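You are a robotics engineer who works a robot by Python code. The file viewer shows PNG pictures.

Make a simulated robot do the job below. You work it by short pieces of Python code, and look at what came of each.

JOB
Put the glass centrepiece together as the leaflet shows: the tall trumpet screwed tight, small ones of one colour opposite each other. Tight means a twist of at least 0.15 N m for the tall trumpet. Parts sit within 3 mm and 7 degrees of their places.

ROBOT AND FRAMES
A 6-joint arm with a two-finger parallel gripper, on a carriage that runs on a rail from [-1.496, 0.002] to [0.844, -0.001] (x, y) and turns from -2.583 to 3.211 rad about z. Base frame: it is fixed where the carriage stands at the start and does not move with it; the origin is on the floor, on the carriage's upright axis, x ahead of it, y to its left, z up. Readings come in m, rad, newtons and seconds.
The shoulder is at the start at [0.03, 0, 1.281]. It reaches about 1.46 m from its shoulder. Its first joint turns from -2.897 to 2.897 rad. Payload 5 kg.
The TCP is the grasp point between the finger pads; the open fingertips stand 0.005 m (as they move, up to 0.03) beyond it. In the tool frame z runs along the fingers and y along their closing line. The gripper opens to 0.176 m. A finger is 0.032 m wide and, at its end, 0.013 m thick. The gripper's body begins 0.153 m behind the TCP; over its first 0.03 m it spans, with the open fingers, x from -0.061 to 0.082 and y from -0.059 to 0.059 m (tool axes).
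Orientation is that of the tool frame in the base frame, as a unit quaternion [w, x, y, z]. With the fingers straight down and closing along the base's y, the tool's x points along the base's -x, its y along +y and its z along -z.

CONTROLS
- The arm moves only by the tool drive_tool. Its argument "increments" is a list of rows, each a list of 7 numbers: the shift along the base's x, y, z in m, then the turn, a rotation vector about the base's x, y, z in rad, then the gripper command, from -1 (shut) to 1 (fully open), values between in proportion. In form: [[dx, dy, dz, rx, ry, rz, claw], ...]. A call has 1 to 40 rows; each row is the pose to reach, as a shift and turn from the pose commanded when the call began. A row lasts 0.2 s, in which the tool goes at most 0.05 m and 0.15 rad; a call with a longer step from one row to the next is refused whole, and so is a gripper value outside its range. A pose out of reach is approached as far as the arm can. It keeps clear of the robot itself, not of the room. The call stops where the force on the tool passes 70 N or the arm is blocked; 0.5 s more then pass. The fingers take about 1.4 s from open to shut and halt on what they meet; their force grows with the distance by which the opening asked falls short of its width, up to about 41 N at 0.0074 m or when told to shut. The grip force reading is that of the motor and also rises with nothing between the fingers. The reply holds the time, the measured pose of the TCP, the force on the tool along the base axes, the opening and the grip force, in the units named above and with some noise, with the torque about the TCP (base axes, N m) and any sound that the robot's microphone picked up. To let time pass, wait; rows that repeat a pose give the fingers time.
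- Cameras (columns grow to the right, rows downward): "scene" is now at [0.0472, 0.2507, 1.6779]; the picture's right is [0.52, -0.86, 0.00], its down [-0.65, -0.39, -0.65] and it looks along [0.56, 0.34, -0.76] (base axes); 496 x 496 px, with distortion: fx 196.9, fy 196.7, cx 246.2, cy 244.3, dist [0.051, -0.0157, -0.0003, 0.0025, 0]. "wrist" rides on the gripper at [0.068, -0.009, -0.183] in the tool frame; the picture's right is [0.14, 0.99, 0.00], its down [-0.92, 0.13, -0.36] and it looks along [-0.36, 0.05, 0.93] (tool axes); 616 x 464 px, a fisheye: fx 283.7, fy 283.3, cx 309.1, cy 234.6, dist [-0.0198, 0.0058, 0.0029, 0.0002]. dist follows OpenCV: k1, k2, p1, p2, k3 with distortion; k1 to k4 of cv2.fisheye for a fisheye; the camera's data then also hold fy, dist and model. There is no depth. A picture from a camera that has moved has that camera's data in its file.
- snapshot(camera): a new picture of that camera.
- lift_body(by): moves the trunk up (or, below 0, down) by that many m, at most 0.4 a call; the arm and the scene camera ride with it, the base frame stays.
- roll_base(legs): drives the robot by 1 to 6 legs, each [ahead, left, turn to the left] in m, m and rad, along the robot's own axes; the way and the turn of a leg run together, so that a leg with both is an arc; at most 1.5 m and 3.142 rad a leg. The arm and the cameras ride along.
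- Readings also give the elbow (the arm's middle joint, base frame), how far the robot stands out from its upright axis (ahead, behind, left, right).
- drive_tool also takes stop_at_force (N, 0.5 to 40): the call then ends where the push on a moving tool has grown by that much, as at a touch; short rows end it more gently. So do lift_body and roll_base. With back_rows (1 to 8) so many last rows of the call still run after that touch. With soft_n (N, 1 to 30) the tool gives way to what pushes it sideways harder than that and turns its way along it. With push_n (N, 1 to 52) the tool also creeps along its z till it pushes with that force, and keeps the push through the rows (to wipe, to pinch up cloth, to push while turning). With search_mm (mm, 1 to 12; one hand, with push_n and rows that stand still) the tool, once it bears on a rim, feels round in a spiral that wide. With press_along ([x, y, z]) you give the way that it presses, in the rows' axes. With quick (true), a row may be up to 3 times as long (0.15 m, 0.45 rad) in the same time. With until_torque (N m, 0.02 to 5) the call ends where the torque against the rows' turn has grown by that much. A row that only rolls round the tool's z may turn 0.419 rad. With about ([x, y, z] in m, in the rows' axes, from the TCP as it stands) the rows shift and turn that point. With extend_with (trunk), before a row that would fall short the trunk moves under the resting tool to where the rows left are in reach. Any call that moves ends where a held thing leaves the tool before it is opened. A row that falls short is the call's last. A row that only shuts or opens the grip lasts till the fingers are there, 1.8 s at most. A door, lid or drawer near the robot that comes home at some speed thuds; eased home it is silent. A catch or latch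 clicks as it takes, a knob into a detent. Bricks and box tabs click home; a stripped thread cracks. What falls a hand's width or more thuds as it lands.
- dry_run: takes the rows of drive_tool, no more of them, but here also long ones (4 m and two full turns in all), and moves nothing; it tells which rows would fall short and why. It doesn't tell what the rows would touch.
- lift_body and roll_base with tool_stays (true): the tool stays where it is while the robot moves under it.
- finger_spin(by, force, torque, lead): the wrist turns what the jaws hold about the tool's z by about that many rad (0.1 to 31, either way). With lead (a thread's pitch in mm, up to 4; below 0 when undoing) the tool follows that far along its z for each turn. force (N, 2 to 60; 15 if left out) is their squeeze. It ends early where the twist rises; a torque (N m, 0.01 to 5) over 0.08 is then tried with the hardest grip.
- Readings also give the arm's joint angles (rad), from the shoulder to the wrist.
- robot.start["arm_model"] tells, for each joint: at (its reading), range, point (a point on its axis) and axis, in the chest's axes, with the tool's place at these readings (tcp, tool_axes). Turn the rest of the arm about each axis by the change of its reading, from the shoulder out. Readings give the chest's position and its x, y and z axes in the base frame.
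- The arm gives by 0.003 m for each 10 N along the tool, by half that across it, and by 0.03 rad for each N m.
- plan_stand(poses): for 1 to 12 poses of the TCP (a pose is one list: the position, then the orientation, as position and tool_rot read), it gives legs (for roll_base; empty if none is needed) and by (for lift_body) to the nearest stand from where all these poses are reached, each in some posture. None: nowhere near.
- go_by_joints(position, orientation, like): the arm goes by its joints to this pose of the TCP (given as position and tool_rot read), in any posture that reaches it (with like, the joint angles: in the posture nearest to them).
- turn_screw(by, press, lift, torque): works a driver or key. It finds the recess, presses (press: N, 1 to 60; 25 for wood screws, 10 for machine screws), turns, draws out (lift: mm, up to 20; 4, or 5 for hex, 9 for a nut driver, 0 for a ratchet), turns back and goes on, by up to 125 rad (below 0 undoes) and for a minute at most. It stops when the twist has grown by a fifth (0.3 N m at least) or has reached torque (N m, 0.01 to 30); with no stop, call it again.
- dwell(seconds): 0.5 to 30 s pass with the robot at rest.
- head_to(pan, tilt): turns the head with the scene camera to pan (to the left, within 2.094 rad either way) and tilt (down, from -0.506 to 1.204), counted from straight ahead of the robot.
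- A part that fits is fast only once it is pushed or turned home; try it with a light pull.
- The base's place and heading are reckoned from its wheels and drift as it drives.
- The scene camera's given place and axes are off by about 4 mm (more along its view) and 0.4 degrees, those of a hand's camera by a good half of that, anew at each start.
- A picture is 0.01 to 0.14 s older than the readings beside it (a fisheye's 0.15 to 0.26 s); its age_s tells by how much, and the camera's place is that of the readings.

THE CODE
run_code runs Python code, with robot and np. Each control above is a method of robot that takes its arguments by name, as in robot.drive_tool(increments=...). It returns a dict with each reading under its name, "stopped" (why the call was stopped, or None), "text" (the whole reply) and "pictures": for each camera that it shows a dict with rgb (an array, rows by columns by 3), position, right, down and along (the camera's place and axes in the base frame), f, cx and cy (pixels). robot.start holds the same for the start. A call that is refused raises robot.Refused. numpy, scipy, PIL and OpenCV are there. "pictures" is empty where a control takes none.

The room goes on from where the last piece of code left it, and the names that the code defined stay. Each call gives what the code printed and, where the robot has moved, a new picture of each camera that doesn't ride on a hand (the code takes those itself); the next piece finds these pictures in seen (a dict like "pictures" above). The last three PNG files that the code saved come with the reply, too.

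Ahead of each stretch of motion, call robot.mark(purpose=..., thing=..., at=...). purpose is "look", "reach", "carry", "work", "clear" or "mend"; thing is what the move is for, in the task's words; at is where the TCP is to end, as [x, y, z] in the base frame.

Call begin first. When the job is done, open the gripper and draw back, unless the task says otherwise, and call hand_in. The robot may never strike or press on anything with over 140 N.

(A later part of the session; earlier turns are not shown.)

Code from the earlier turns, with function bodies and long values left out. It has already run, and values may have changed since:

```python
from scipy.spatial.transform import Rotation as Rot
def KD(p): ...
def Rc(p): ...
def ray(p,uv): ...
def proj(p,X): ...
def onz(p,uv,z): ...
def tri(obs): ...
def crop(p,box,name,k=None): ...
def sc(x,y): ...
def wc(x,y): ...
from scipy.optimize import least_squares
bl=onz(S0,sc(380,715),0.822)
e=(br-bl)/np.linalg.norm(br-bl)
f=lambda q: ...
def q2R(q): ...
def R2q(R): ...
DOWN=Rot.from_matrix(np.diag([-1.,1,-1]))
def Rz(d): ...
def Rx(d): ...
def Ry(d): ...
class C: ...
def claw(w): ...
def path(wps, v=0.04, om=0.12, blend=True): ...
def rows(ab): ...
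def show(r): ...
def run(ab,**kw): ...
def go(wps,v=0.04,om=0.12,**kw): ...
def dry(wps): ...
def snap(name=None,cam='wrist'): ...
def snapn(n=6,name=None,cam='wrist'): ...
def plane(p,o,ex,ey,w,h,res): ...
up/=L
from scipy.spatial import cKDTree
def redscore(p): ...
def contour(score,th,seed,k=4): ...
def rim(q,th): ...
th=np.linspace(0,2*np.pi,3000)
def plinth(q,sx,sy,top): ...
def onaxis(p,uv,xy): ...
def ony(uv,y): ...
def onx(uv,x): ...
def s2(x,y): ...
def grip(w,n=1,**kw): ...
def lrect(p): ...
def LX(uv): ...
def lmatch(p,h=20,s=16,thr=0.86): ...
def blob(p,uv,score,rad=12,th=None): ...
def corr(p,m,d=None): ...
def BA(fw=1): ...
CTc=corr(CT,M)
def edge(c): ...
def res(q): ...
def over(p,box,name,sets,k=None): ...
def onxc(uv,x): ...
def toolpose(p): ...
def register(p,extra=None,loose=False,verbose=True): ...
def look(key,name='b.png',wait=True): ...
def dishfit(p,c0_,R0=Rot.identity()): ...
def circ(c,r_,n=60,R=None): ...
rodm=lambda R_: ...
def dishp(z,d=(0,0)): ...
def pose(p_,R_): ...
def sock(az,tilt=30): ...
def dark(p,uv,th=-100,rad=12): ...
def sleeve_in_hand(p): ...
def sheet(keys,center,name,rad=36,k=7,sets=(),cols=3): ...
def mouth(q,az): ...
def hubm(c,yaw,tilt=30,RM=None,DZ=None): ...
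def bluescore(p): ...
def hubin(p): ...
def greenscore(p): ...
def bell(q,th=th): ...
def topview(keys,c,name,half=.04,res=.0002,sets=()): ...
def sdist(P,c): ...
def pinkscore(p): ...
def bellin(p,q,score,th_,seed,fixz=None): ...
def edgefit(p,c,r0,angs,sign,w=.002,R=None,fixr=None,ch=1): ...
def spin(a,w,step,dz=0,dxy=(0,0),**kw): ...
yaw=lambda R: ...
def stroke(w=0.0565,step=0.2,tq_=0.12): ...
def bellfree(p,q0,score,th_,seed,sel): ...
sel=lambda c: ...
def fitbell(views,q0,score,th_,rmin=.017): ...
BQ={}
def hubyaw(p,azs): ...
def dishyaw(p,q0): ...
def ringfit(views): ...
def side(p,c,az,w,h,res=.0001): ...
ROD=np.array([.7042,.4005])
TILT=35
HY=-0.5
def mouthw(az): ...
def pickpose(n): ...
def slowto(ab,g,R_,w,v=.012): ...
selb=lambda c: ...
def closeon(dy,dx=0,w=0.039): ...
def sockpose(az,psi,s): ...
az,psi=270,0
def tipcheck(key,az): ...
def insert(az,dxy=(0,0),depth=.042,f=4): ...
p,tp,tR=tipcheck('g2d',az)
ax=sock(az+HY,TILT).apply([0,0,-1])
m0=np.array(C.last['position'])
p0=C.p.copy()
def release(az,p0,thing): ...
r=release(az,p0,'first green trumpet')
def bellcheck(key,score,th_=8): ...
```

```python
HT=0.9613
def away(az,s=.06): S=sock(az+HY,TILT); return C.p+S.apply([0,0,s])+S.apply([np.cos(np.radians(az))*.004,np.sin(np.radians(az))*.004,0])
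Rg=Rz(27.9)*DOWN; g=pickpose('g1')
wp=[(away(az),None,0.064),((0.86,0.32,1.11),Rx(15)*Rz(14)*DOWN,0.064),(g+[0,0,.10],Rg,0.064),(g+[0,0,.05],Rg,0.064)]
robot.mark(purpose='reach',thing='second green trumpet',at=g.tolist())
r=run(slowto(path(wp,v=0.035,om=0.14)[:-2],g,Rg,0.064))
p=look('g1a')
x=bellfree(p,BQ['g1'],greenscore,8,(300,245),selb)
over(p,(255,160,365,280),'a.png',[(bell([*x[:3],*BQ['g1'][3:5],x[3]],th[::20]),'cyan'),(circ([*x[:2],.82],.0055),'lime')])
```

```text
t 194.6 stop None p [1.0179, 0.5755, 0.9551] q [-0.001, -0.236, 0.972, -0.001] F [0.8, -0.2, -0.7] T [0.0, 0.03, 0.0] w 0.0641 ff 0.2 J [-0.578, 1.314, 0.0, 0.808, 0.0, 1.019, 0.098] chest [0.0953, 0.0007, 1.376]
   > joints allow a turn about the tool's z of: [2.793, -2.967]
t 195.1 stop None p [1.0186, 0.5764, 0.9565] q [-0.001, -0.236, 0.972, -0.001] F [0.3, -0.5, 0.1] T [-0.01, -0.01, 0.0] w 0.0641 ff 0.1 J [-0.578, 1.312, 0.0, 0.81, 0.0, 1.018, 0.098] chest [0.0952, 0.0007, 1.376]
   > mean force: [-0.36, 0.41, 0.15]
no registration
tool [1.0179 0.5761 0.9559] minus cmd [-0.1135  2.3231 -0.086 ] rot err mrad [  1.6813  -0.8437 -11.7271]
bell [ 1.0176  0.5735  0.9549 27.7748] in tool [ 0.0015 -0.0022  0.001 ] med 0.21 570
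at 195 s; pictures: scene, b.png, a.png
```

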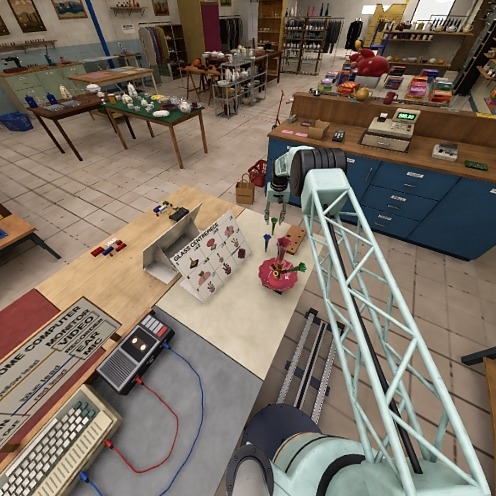

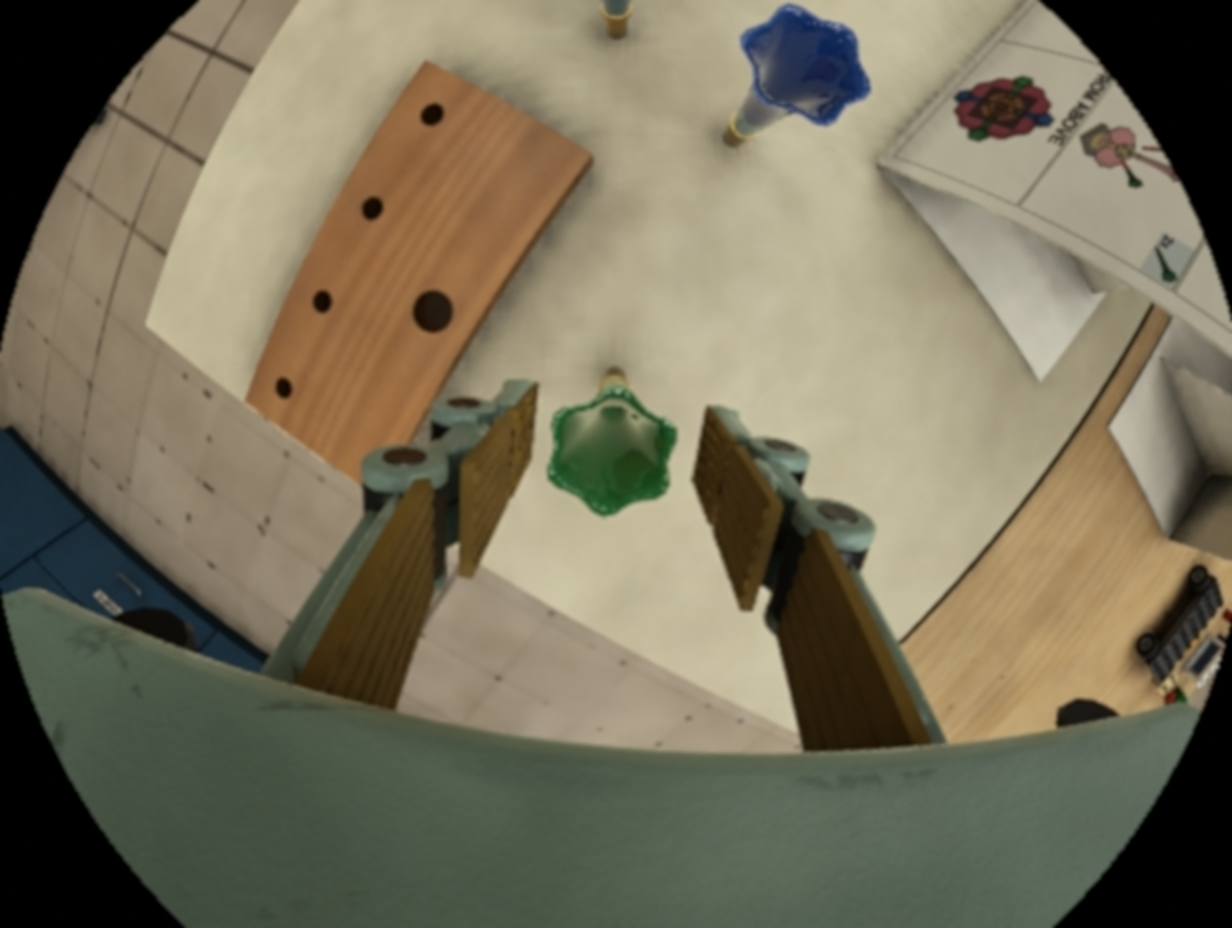

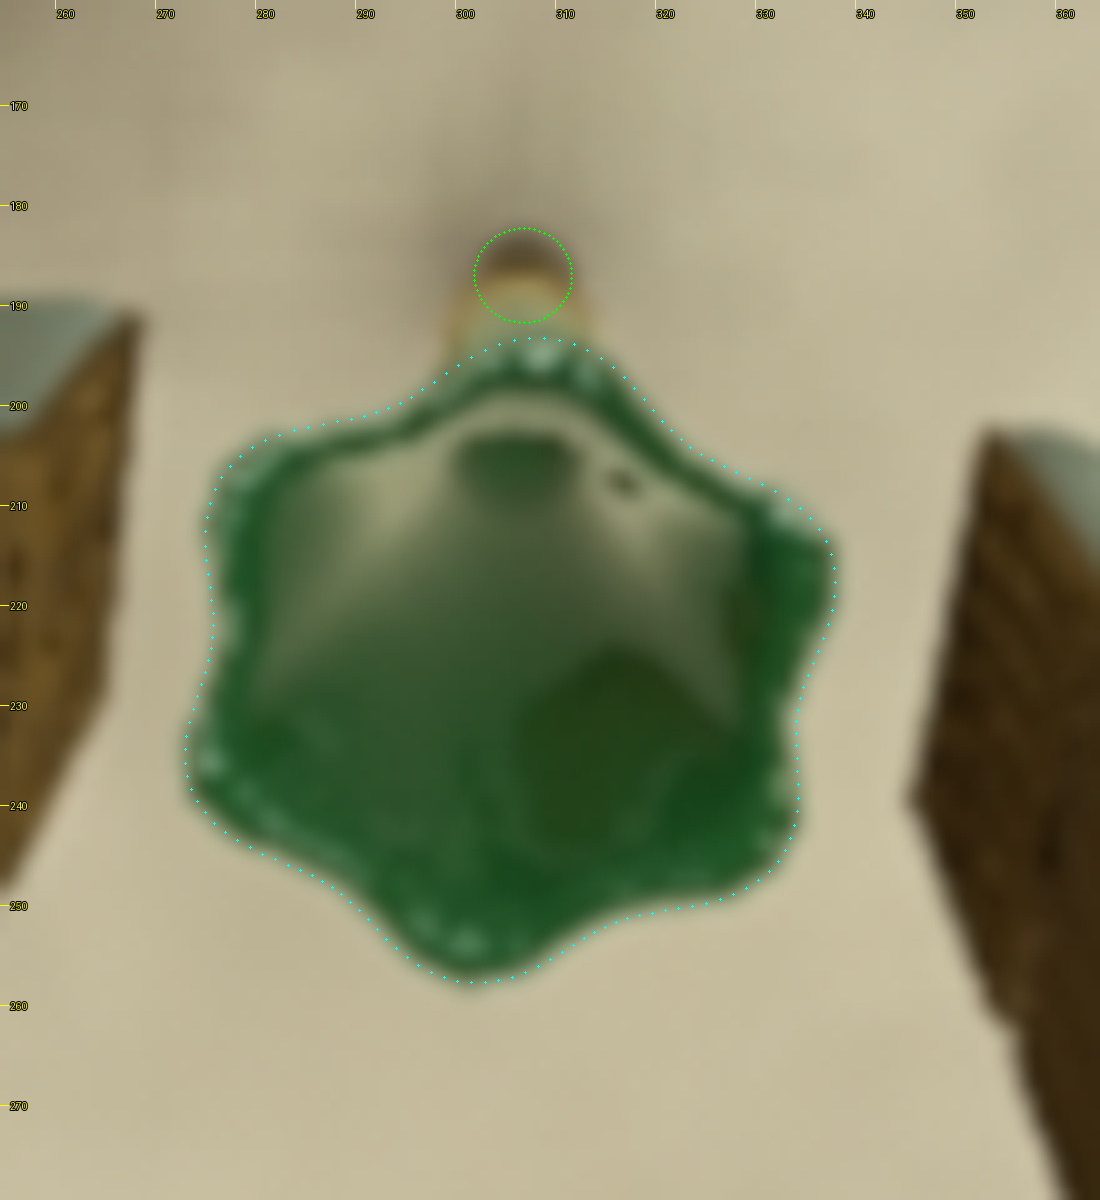

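```python
r=closeon(-.0022,.001,w=0.037)
p=look('g1b',wait=False,name=None)
x=bellfree(p,BQ['g1'],greenscore,8,(300,245),selb); tp,tR=toolpose(p); LT=tp[2]-.820; print(LT)
over(p,(255,160,365,280),'a.png',[(bell([*x[:3],*BQ['g1'][3:5],x[3]],th[::20]),'cyan'),(circ(tp+tR.apply([0,0,LT]),.0055),'lime')])
az,psi=90,0
wp=[(g+[-.005,0,.16],Rg,None),((0.86,0.555,1.135),Rx(-18)*Rz(14)*DOWN,None),(*sockpose(az,psi,.04),None),(*sockpose(az,psi,.008),None)]
dry(wp+[(*sockpose(az,psi,-.03),None)])
```

```text
t 196.6 stop None p [1.0191, 0.5741, 0.9566] q [0.002, -0.235, 0.972, 0.001] F [-0.4, 0.9, -0.8] T [-0.04, -0.02, 0.03] w 0.0425 ff 23.8 J [-0.574, 1.309, 0.0, 0.82, 0.0, 1.009, 0.094] chest [0.0952, 0.0007, 1.376]
   > mean force: [0.03, -0.21, -0.03]
   > joints allow a turn about the tool's z of: [2.793, -2.967]
no registration
tool [1.019  0.5739 0.9574] minus cmd [0.8676 2.5382 1.3934] rot err mrad [  4.7764  -1.8298 -12.821 ]
bell [ 1.0186  0.5736  0.9566 27.3225] in tool [ 0.0005 -0.0001  0.0008] med 0.2 591
0.1373933694455104
every row is in reach
at 197 s; pictures: scene, a.png
```

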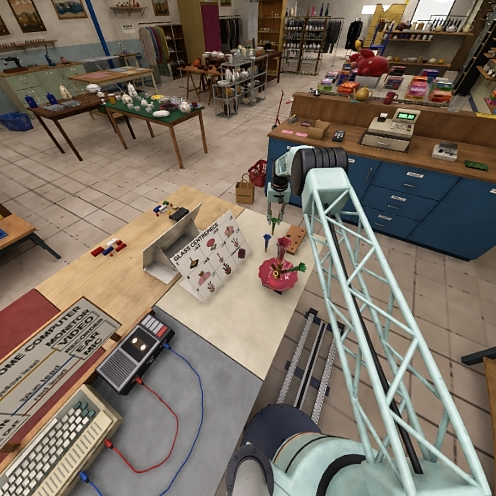

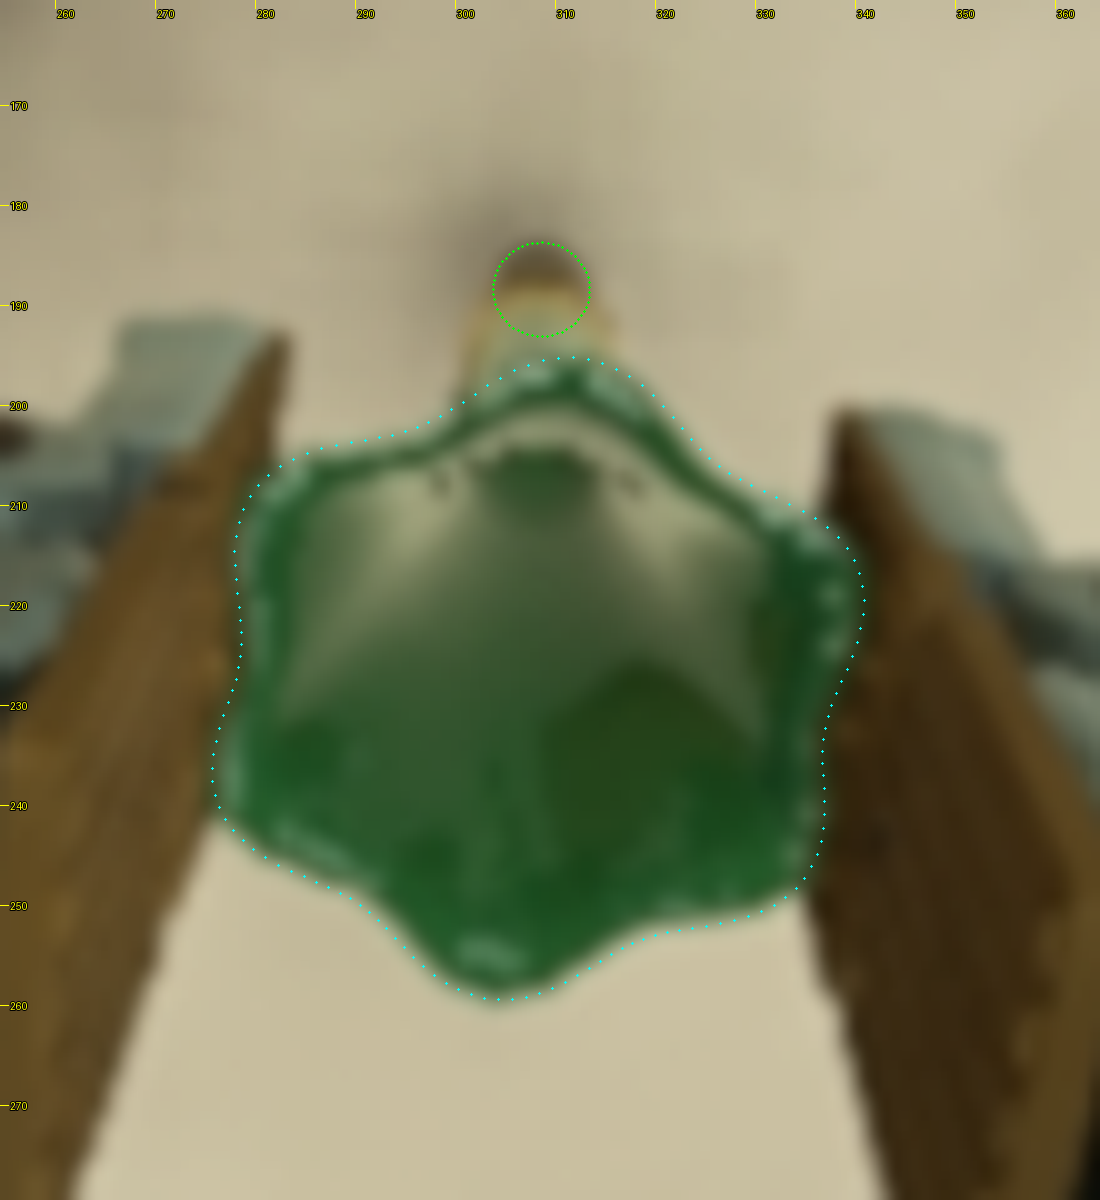

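```python
robot.mark(purpose='carry',thing='second green trumpet',at=sockpose(az,psi,-.026)[0].tolist())
r=go(wp,v=0.025)
p,tp,tR=tipcheck('g1c',az); print(proj(p,mouthw(180)))
```

```text
t 201.7 stop None p [0.7057, 0.5228, 1.0718] q [0.0, 0.013, 0.954, -0.3] F [-0.3, -0.2, -1.0] T [0.0, -0.03, 0.0] w 0.0425 ff 23.3 J [-0.888, 1.031, 0.0, 1.398, -0.387, 1.237, 1.136] chest [0.0951, 0.0007, 1.376]
   > joints allow a turn about the tool's z of: [1.745, -4.014]
t 202.2 stop None p [0.7059, 0.5231, 1.0723] q [-0.001, 0.012, 0.954, -0.299] F [-0.3, -0.2, 0.2] T [0.04, 0.0, 0.0] w 0.0425 ff 23.7 J [-0.888, 1.03, 0.0, 1.398, -0.386, 1.237, 1.134] chest [0.0952, 0.0007, 1.376]
   > mean force: [-0.08, -0.28, -0.63]
reg 11 [-1.8  0.6 -1.1  0.7  2.  -0.5] rms 0.14
tool [0.7058 0.5226 1.0722] minus cmd [ 0.5232  2.1806 -0.7038] rot err mrad [  5.1085  -8.5623 -14.8898]
mouth in tool [ 0.2 -3.   8.7]
[285.4958 151.5441]
at 202 s; pictures: scene, b.png, a.png
```

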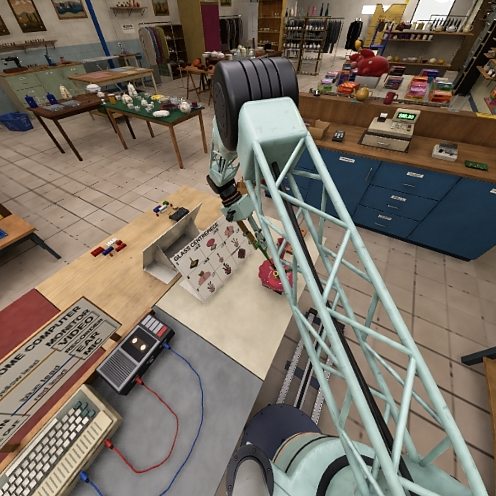

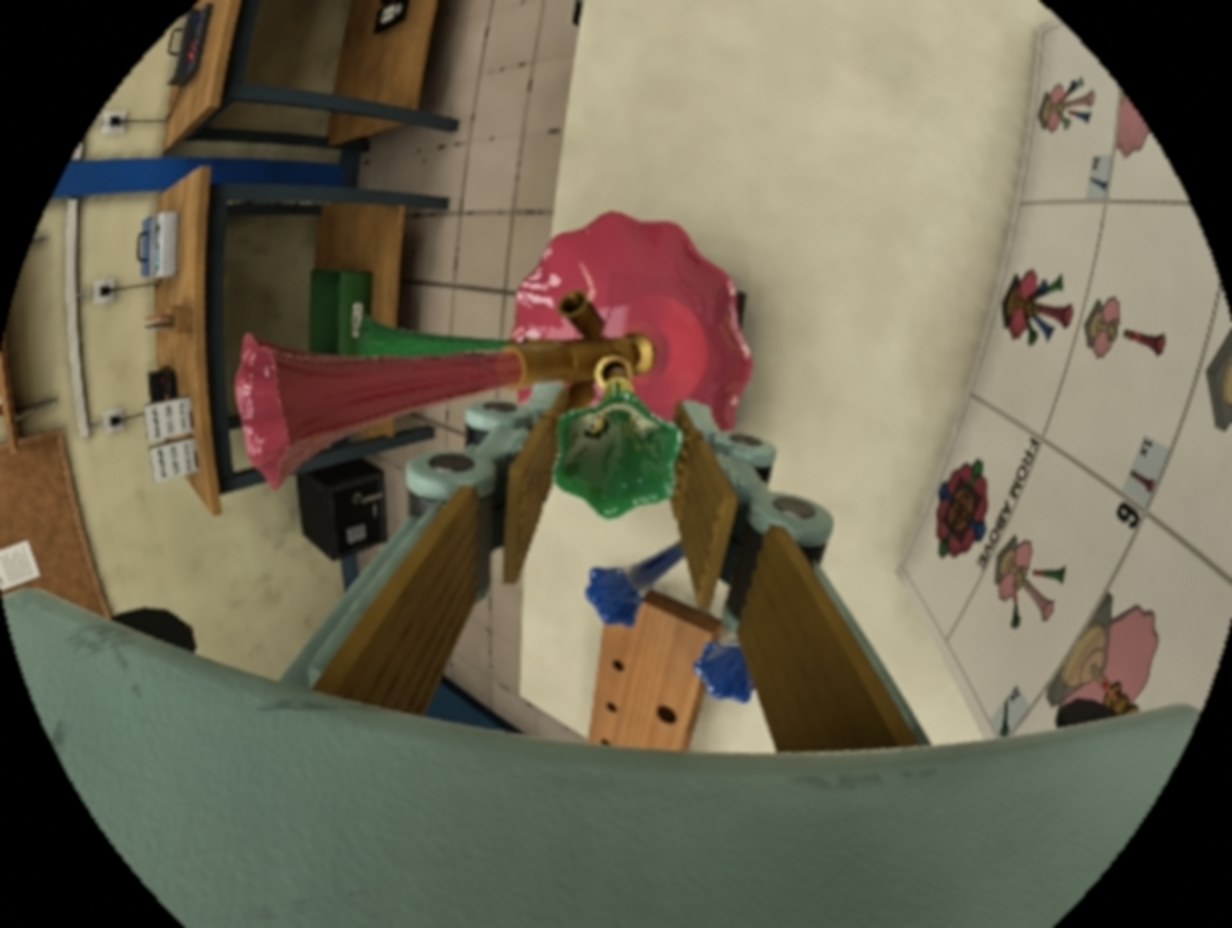

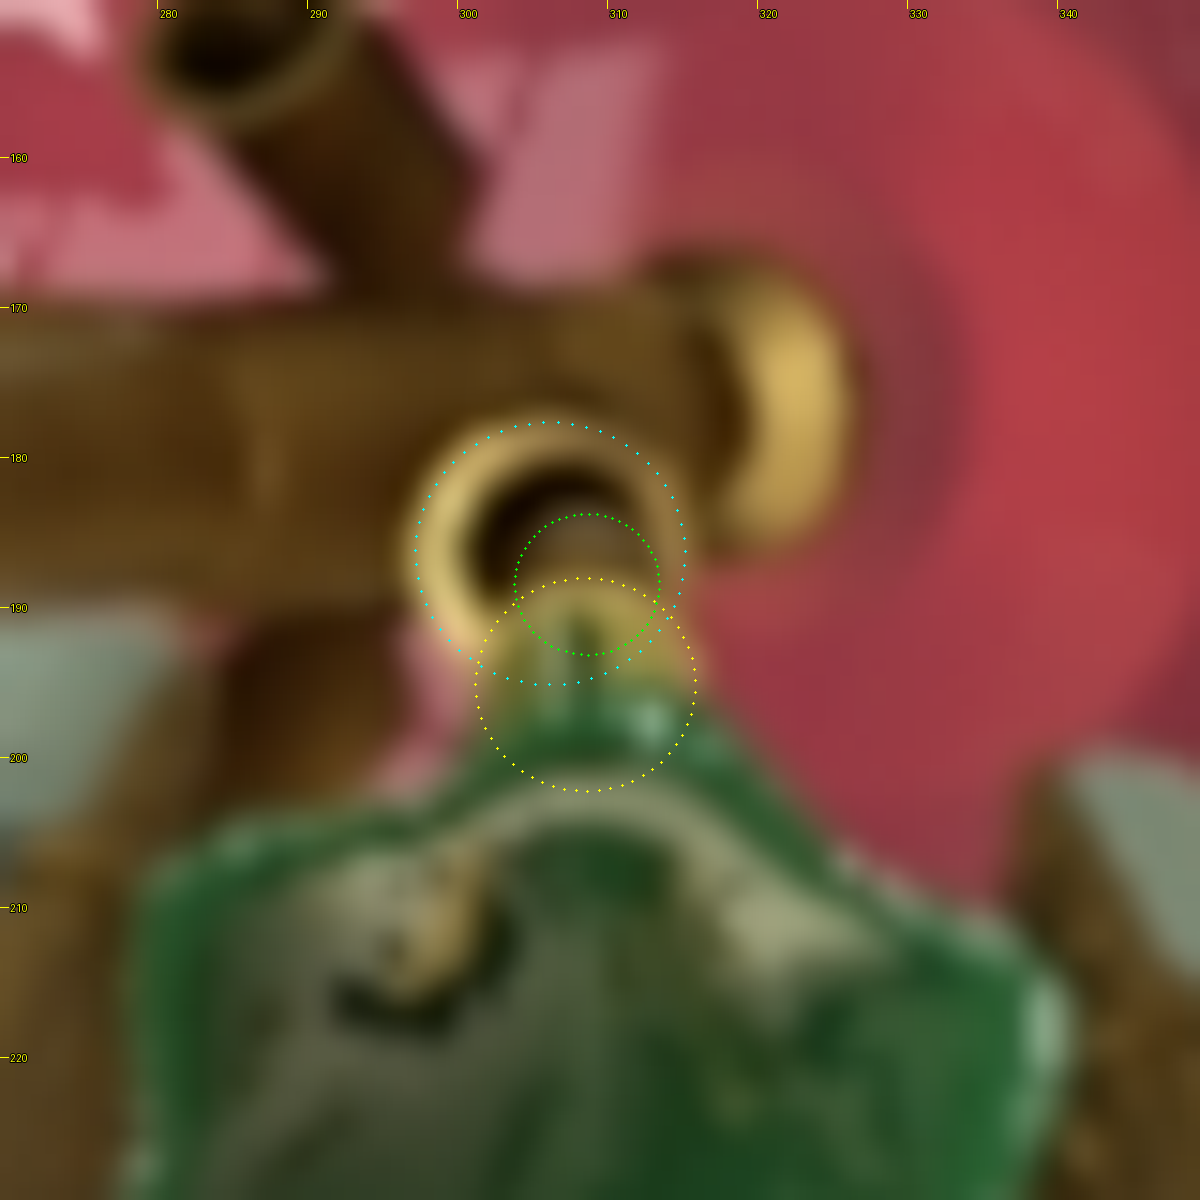

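```python
r=insert(az,(.0005,-.0026),f=5)
p,tp,tR=tipcheck('g1d',az)
```

```text
t 205.8 stop stopped in row 16: the force on the tool changed by as much as was asked; the commanded pose now lies on the row's line, as far along as the tool got p [0.706, 0.4994, 1.0451] q [0.001, 0.012, 0.954, -0.299] F [-0.2, 0.0, 1.2] T [0.09, 0.02, 0.0] w 0.0425 ff 23.6 J [-0.873, 1.04, 0.0, 1.45, -0.405, 1.173, 1.15] chest [0.0952, 0.0007, 1.376]
   > joints allow a turn about the tool's z of: [1.745, -4.014]
   > stopped in row 16: the force on the tool changed by as much as was asked; the commanded pose now lies on the row's line, as far along as the tool got
went 0.03587367900388129
t 206.3 stop None p [0.7065, 0.4997, 1.0445] q [0.0, 0.011, 0.954, -0.3] F [-0.1, -0.1, -1.3] T [0.0, -0.01, 0.02] w 0.0425 ff 23.8 J [-0.874, 1.042, 0.0, 1.449, -0.403, 1.176, 1.15] chest [0.0953, 0.0006, 1.376]
   > mean force: [-0.19, 0.26, 0.3]
reg 7 [-0.2  0.2  0.2  0.3  0.1 -0.3] rms 0.1
tool [0.7057 0.5001 1.0438] minus cmd [ 1.1865  2.3697 -1.192 ] rot err mrad [  5.353   -8.0316 -14.1919]
mouth in tool [  0.5  -0.6 -27.5]
at 206 s; pictures: scene, b.png, a.png
```

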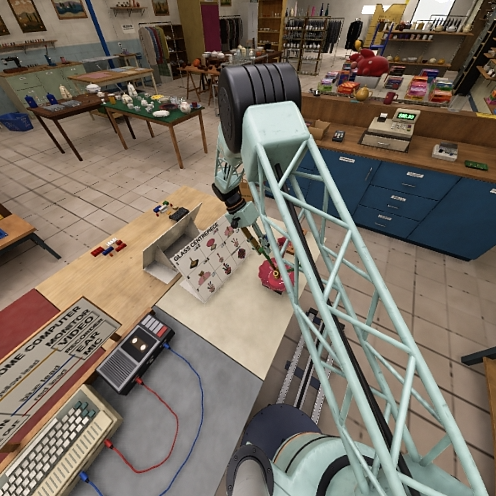

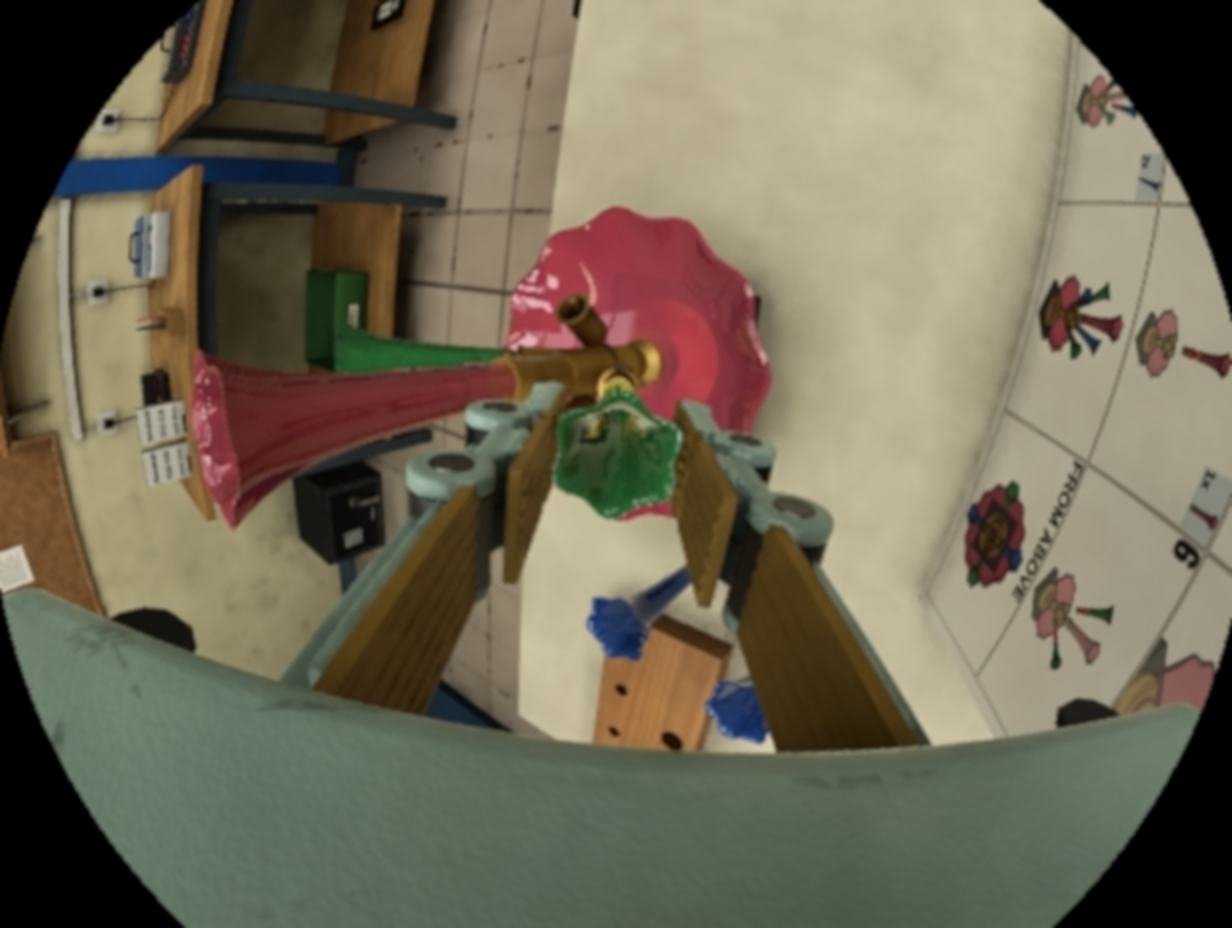

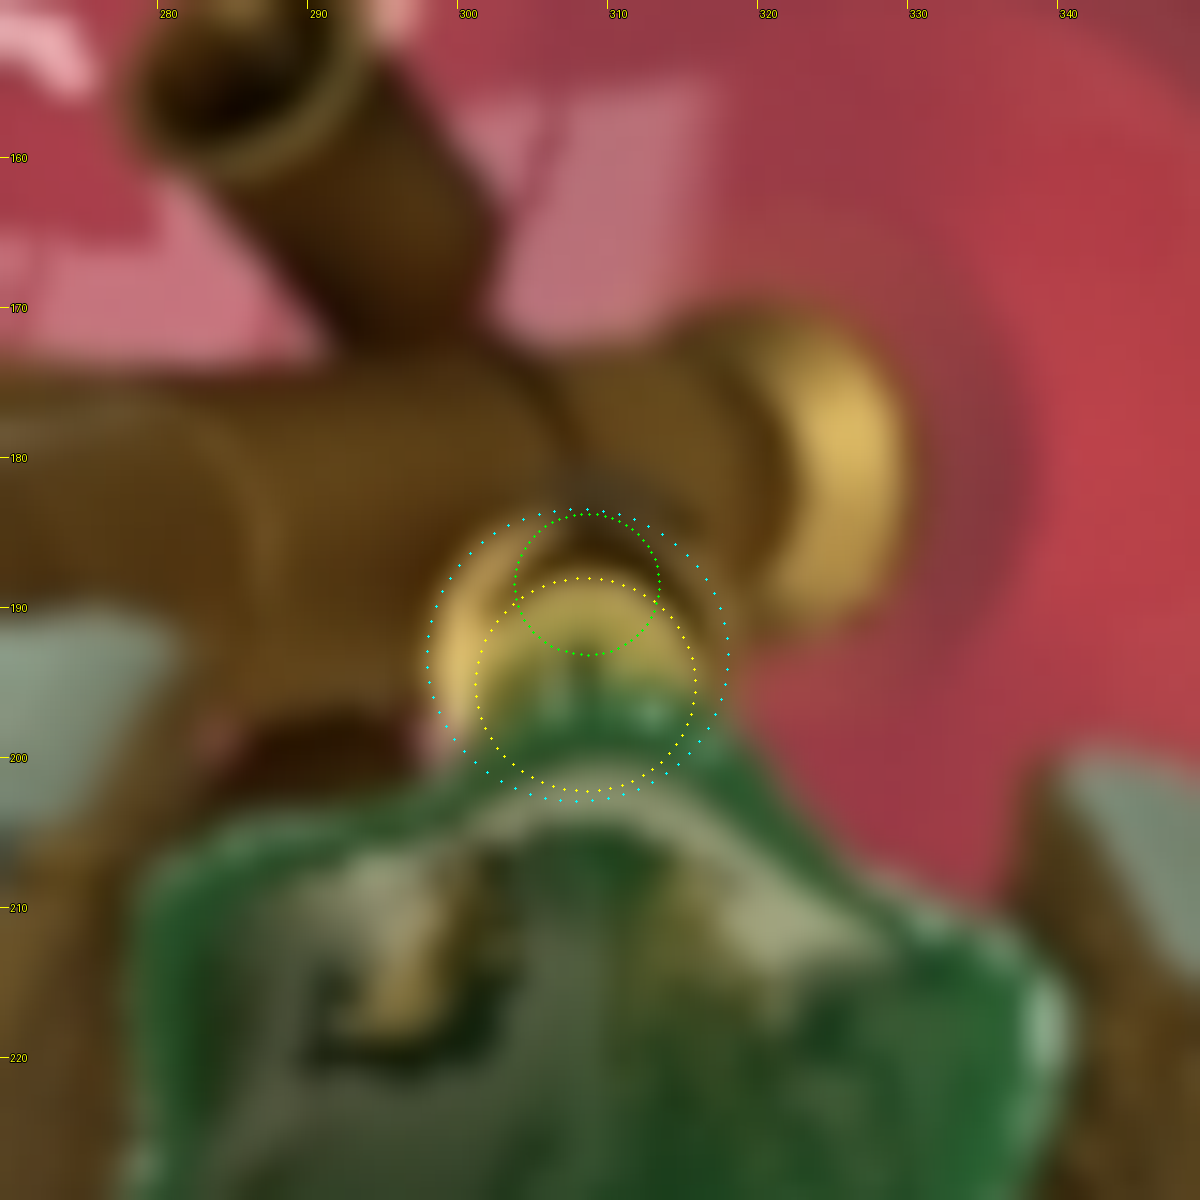

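```python
def letgo(az,thing):
    robot.mark(purpose='clear',thing=thing,at=away(az).tolist()); return run([(C.p,C.R,0.047),(C.p,C.R,0.064)])
r=letgo(az,'second green trumpet'); bellcheck('g1e',greenscore)
def boxpts(x,y,z,s=.008): return np.stack(np.meshgrid(*[np.linspace(a,b,max(2,int((b-a)/s)+1)) for a,b in(x,y,z)]),-1).reshape(-1,3)
def trum(base,S,L=.133,r1=.024,r0=.006):
    return np.vstack([circ(np.array(base)+S.apply([0,0,t*L]),r0+(r1-r0)*t**3,16,S) for t in np.linspace(0,1,25)])
def hand(w,held):
    P=[boxpts((-.061,.095),(-.07,.07),(-.26,-.153),.015)]
    for sg in(1,-1):
        for b in(boxpts((-.016,.016),(w/2,w/2+.013),(-.0,.03)),boxpts((-.018,.018),(w/2,w/2+.03),(-.08,0)),boxpts((-.018,.018),(.02,.06),(-.153,-.08))): P.append(b*[1,sg,1])
    if held: P.append(trum([0,0,.1375],Rx(180)))
    return np.vstack(P)
def obst(socks,standing):
    O={'tall':trum([*ROD,.96],Rot.identity(),.191,.033,.012),'dish':circ([*ROD,.905],.103,200)}
    for a in socks: S=sock(a+HY,37.4); O[a]=trum(mouthw(a)-S.apply([0,0,.027]),S)
    for n_ in standing: O[n_]=trum([*BQ[n_][:2],.82],Rot.identity())
    O['leaflet']=np.array([bl+e*a+up*b for a in np.arange(0,.41,.01) for b in np.arange(0,.3,.01)])
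    return {k:cKDTree(v) for k,v in O.items()}
def clear(ab,held,socks,standing):
    O=obst(socks,standing); H=np.vstack([p_+R_.apply(hand(.043 if held else w_,held)) for p_,R_,w_ in ab])
    print({k:round(float(t.query(H)[0].min()),3) for k,t in O.items()})
Rg=Rz(112.6)*DOWN; g=pickpose('b2')+[0,-.001,0]
wp=[(away(az,.07),None,0.064),((0.83,0.51,1.12),Rx(-8)*Rz(80)*DOWN,0.064),(g+[0,0,.10],Rg,0.064),(g+[0,0,.05],Rg,0.064)]
ab=slowto(path(wp,v=0.035,om=0.14)[:-2],g,Rg,0.064); clear(ab[3:],False,[90,270],['b1','b2']); print(robot.dry_run(increments=rows(ab))['text'])
```

```text
t 207.8 stop None p [0.7063, 0.5, 1.0444] q [-0.001, 0.012, 0.954, -0.3] F [0.5, 0.1, 1.0] T [0.01, 0.0, -0.01] w 0.0639 ff 0.0 J [-0.874, 1.042, 0.0, 1.447, -0.403, 1.176, 1.152] chest [0.0952, 0.0007, 1.376]
   > mean force: [0.0, -0.07, -0.14]
   > joints allow a turn about the tool's z of: [1.745, -4.014]
reg 7 [-0.7  0.7  0.2  0.7 -0.1 -0.9] rms 0.07
tool [0.705  0.5008 1.0439] minus cmd [ 0.4463  3.097  -1.147 ] rot err mrad [  4.9834  -8.5157 -14.5801]
bell in tool [0.0001 0.0057 0.0084 3.7862] world [0.7049 0.5007 1.0337] radius 0.10020964760156206 az 89.58274618946862 med 0.17
{'tall': 0.051, 'dish': 0.023, 90: 0.043, 270: 0.099, 'b1': 0.036, 'b2': 0.008, 'leaflet': 0.14}
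every row is in reach
at 208 s; pictures: scene, a.png
```

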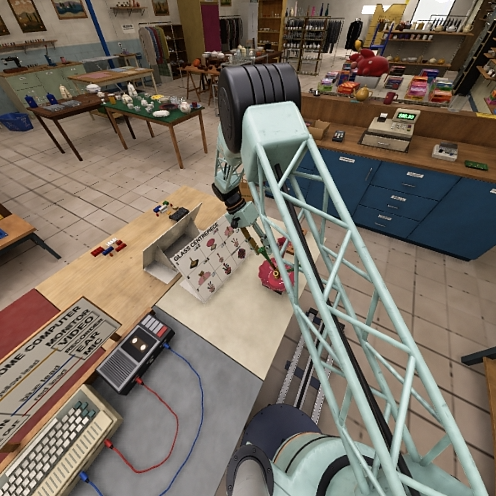

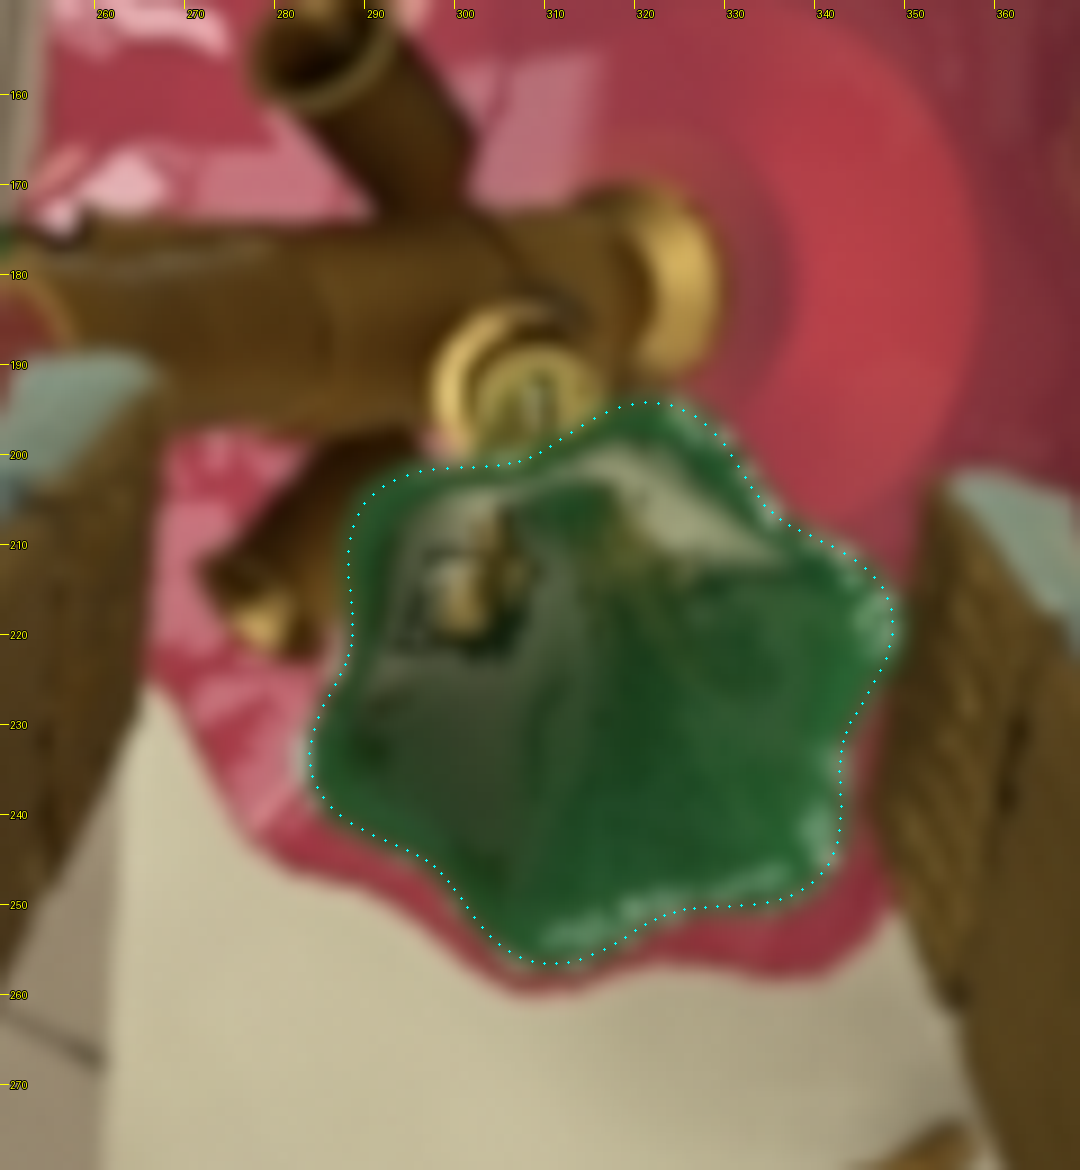

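```python
robot.mark(purpose='reach',thing='first blue trumpet',at=g.tolist())
r=run(ab)
p=look('b2a')
x=bellfree(p,BQ['b2'],bluescore,8,(300,245),selb)
over(p,(255,160,365,280),'a.png',[(bell([*x[:3],*BQ['b2'][3:5],x[3]],th[::20]),'cyan'),(circ([*x[:2],.82],.0055),'lime')])
```

```text
t 213.6 stop None p [0.8504, 0.4558, 0.9544] q [-0.001, 0.828, -0.561, 0.0] F [0.2, -0.2, -0.6] T [-0.02, -0.03, 0.02] w 0.0639 ff 0.1 J [-0.565, 1.03, 0.0, 1.583, 0.002, 0.527, -1.393] chest [0.0953, 0.0007, 1.376]
   > joints allow a turn about the tool's z of: [4.363, -1.571]
t 214.1 stop None p [0.8504, 0.4558, 0.9549] q [-0.001, 0.828, -0.561, 0.0] F [-0.2, -0.1, 0.1] T [-0.01, 0.0, 0.0] w 0.0639 ff 0.0 J [-0.565, 1.03, 0.0, 1.583, 0.002, 0.527, -1.393] chest [0.0952, 0.0007, 1.376]
   > mean force: [-0.52, 0.03, 0.08]
no registration
tool [0.8495 0.4559 0.9543] minus cmd [-0.6628 -0.0541 -1.7355] rot err mrad [  2.1218   1.1041 -14.7184]
bell [ 0.8509  0.4564  0.9514 51.9218] in tool [ 0.     -0.0014  0.0028] med 0.08 578
at 214 s; pictures: scene, b.png, a.png
```

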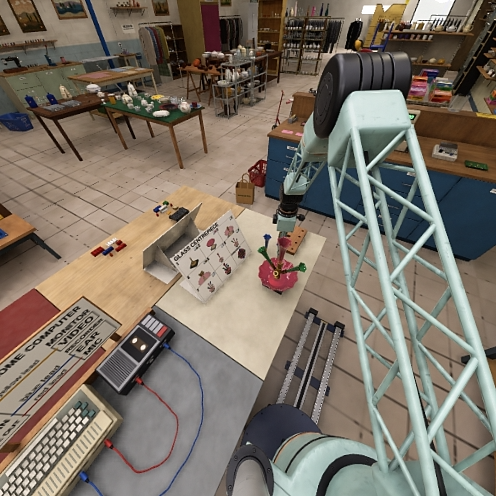

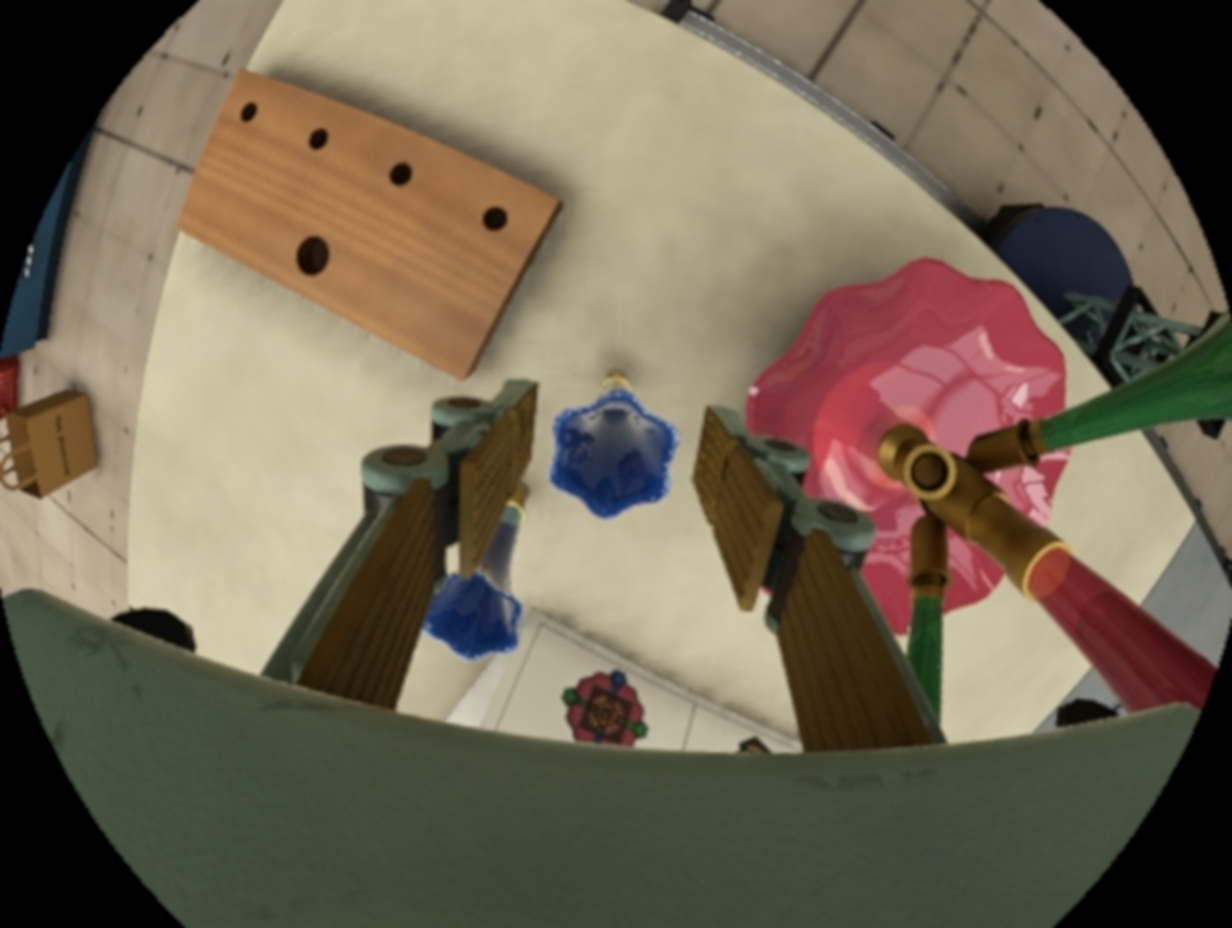

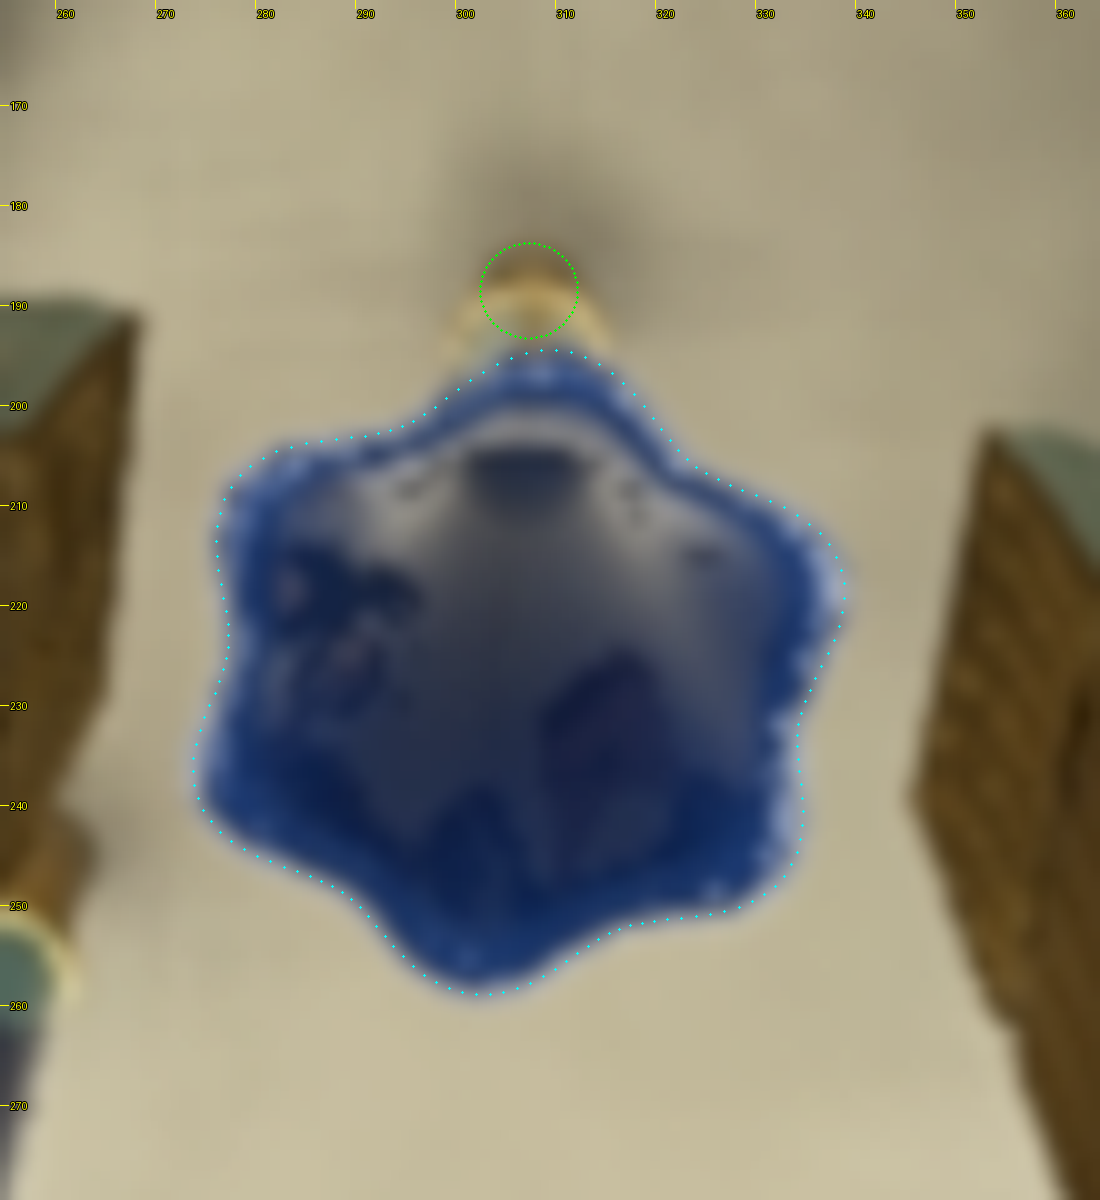

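```python
r=closeon(-.0013,0,w=0.037)
p=look('b2b',wait=False,name=None)
x=bellfree(p,BQ['b2'],bluescore,8,(300,245),selb); tp,tR=toolpose(p); LT=tp[2]-.820; print(LT)
over(p,(255,160,365,280),'a.png',[(bell([*x[:3],*BQ['b2'][3:5],x[3]],th[::20]),'cyan'),(circ(tp+tR.apply([0,0,LT]),.0055),'lime')])
az,psi=0,90
wp=[(g+[0,0,.135],Rg,None),(*sockpose(az,psi,.045),None),(*sockpose(az,psi,.008),None)]
dry(wp+[(*sockpose(az,psi,-.03),None)]); clear(path(wp,v=.02,om=.08),True,[90,270],['b1'])
print(np.array([p_+R_.apply([0,0,LT]) for p_,R_,_ in path(wp,v=.02,om=.08)])[6:])
```

```text
t 215.5 stop None p [0.8521, 0.4567, 0.9554] q [-0.001, 0.828, -0.561, 0.0] F [0.3, -0.4, 0.0] T [-0.06, 0.04, 0.0] w 0.0422 ff 23.8 J [-0.565, 1.031, 0.0, 1.576, 0.002, 0.532, -1.393] chest [0.0952, 0.0007, 1.376]
   > mean force: [-0.24, -0.01, 0.04]
   > joints allow a turn about the tool's z of: [4.363, -1.571]
no registration
tool [0.8508 0.4574 0.9569] minus cmd [-0.6153  0.919   0.8954] rot err mrad [  1.5584   0.0685 -14.0347]
bell [ 0.8513  0.4567  0.9551 51.8663] in tool [ 0.0008 -0.0002  0.0018] med 0.14 579
0.1368953716237915
every row is in reach
{'tall': 0.024, 'dish': 0.034, 90: 0.042, 270: 0.042, 'b1': 0.037, 'leaflet': 0.158}
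[[0.8502 0.4559 0.9368]
 [0.8468 0.4532 0.9502]
 [0.8394 0.4473 0.9559]
 [0.8298 0.44   0.9582]
 [0.8204 0.4332 0.9611]
 [0.811  0.4267 0.9645]
 [0.8018 0.4207 0.9685]
 [0.7927 0.415  0.9731]
 [0.784  0.4098 0.9782]
 [0.7755 0.4049 0.9838]
 [0.7667 0.4015 0.9848]
 [0.7565 0.4001 0.9762]
 [0.749  0.4001 0.9657]
 [0.7453 0.4001 0.9604]]
at 216 s; pictures: scene, a.png
```

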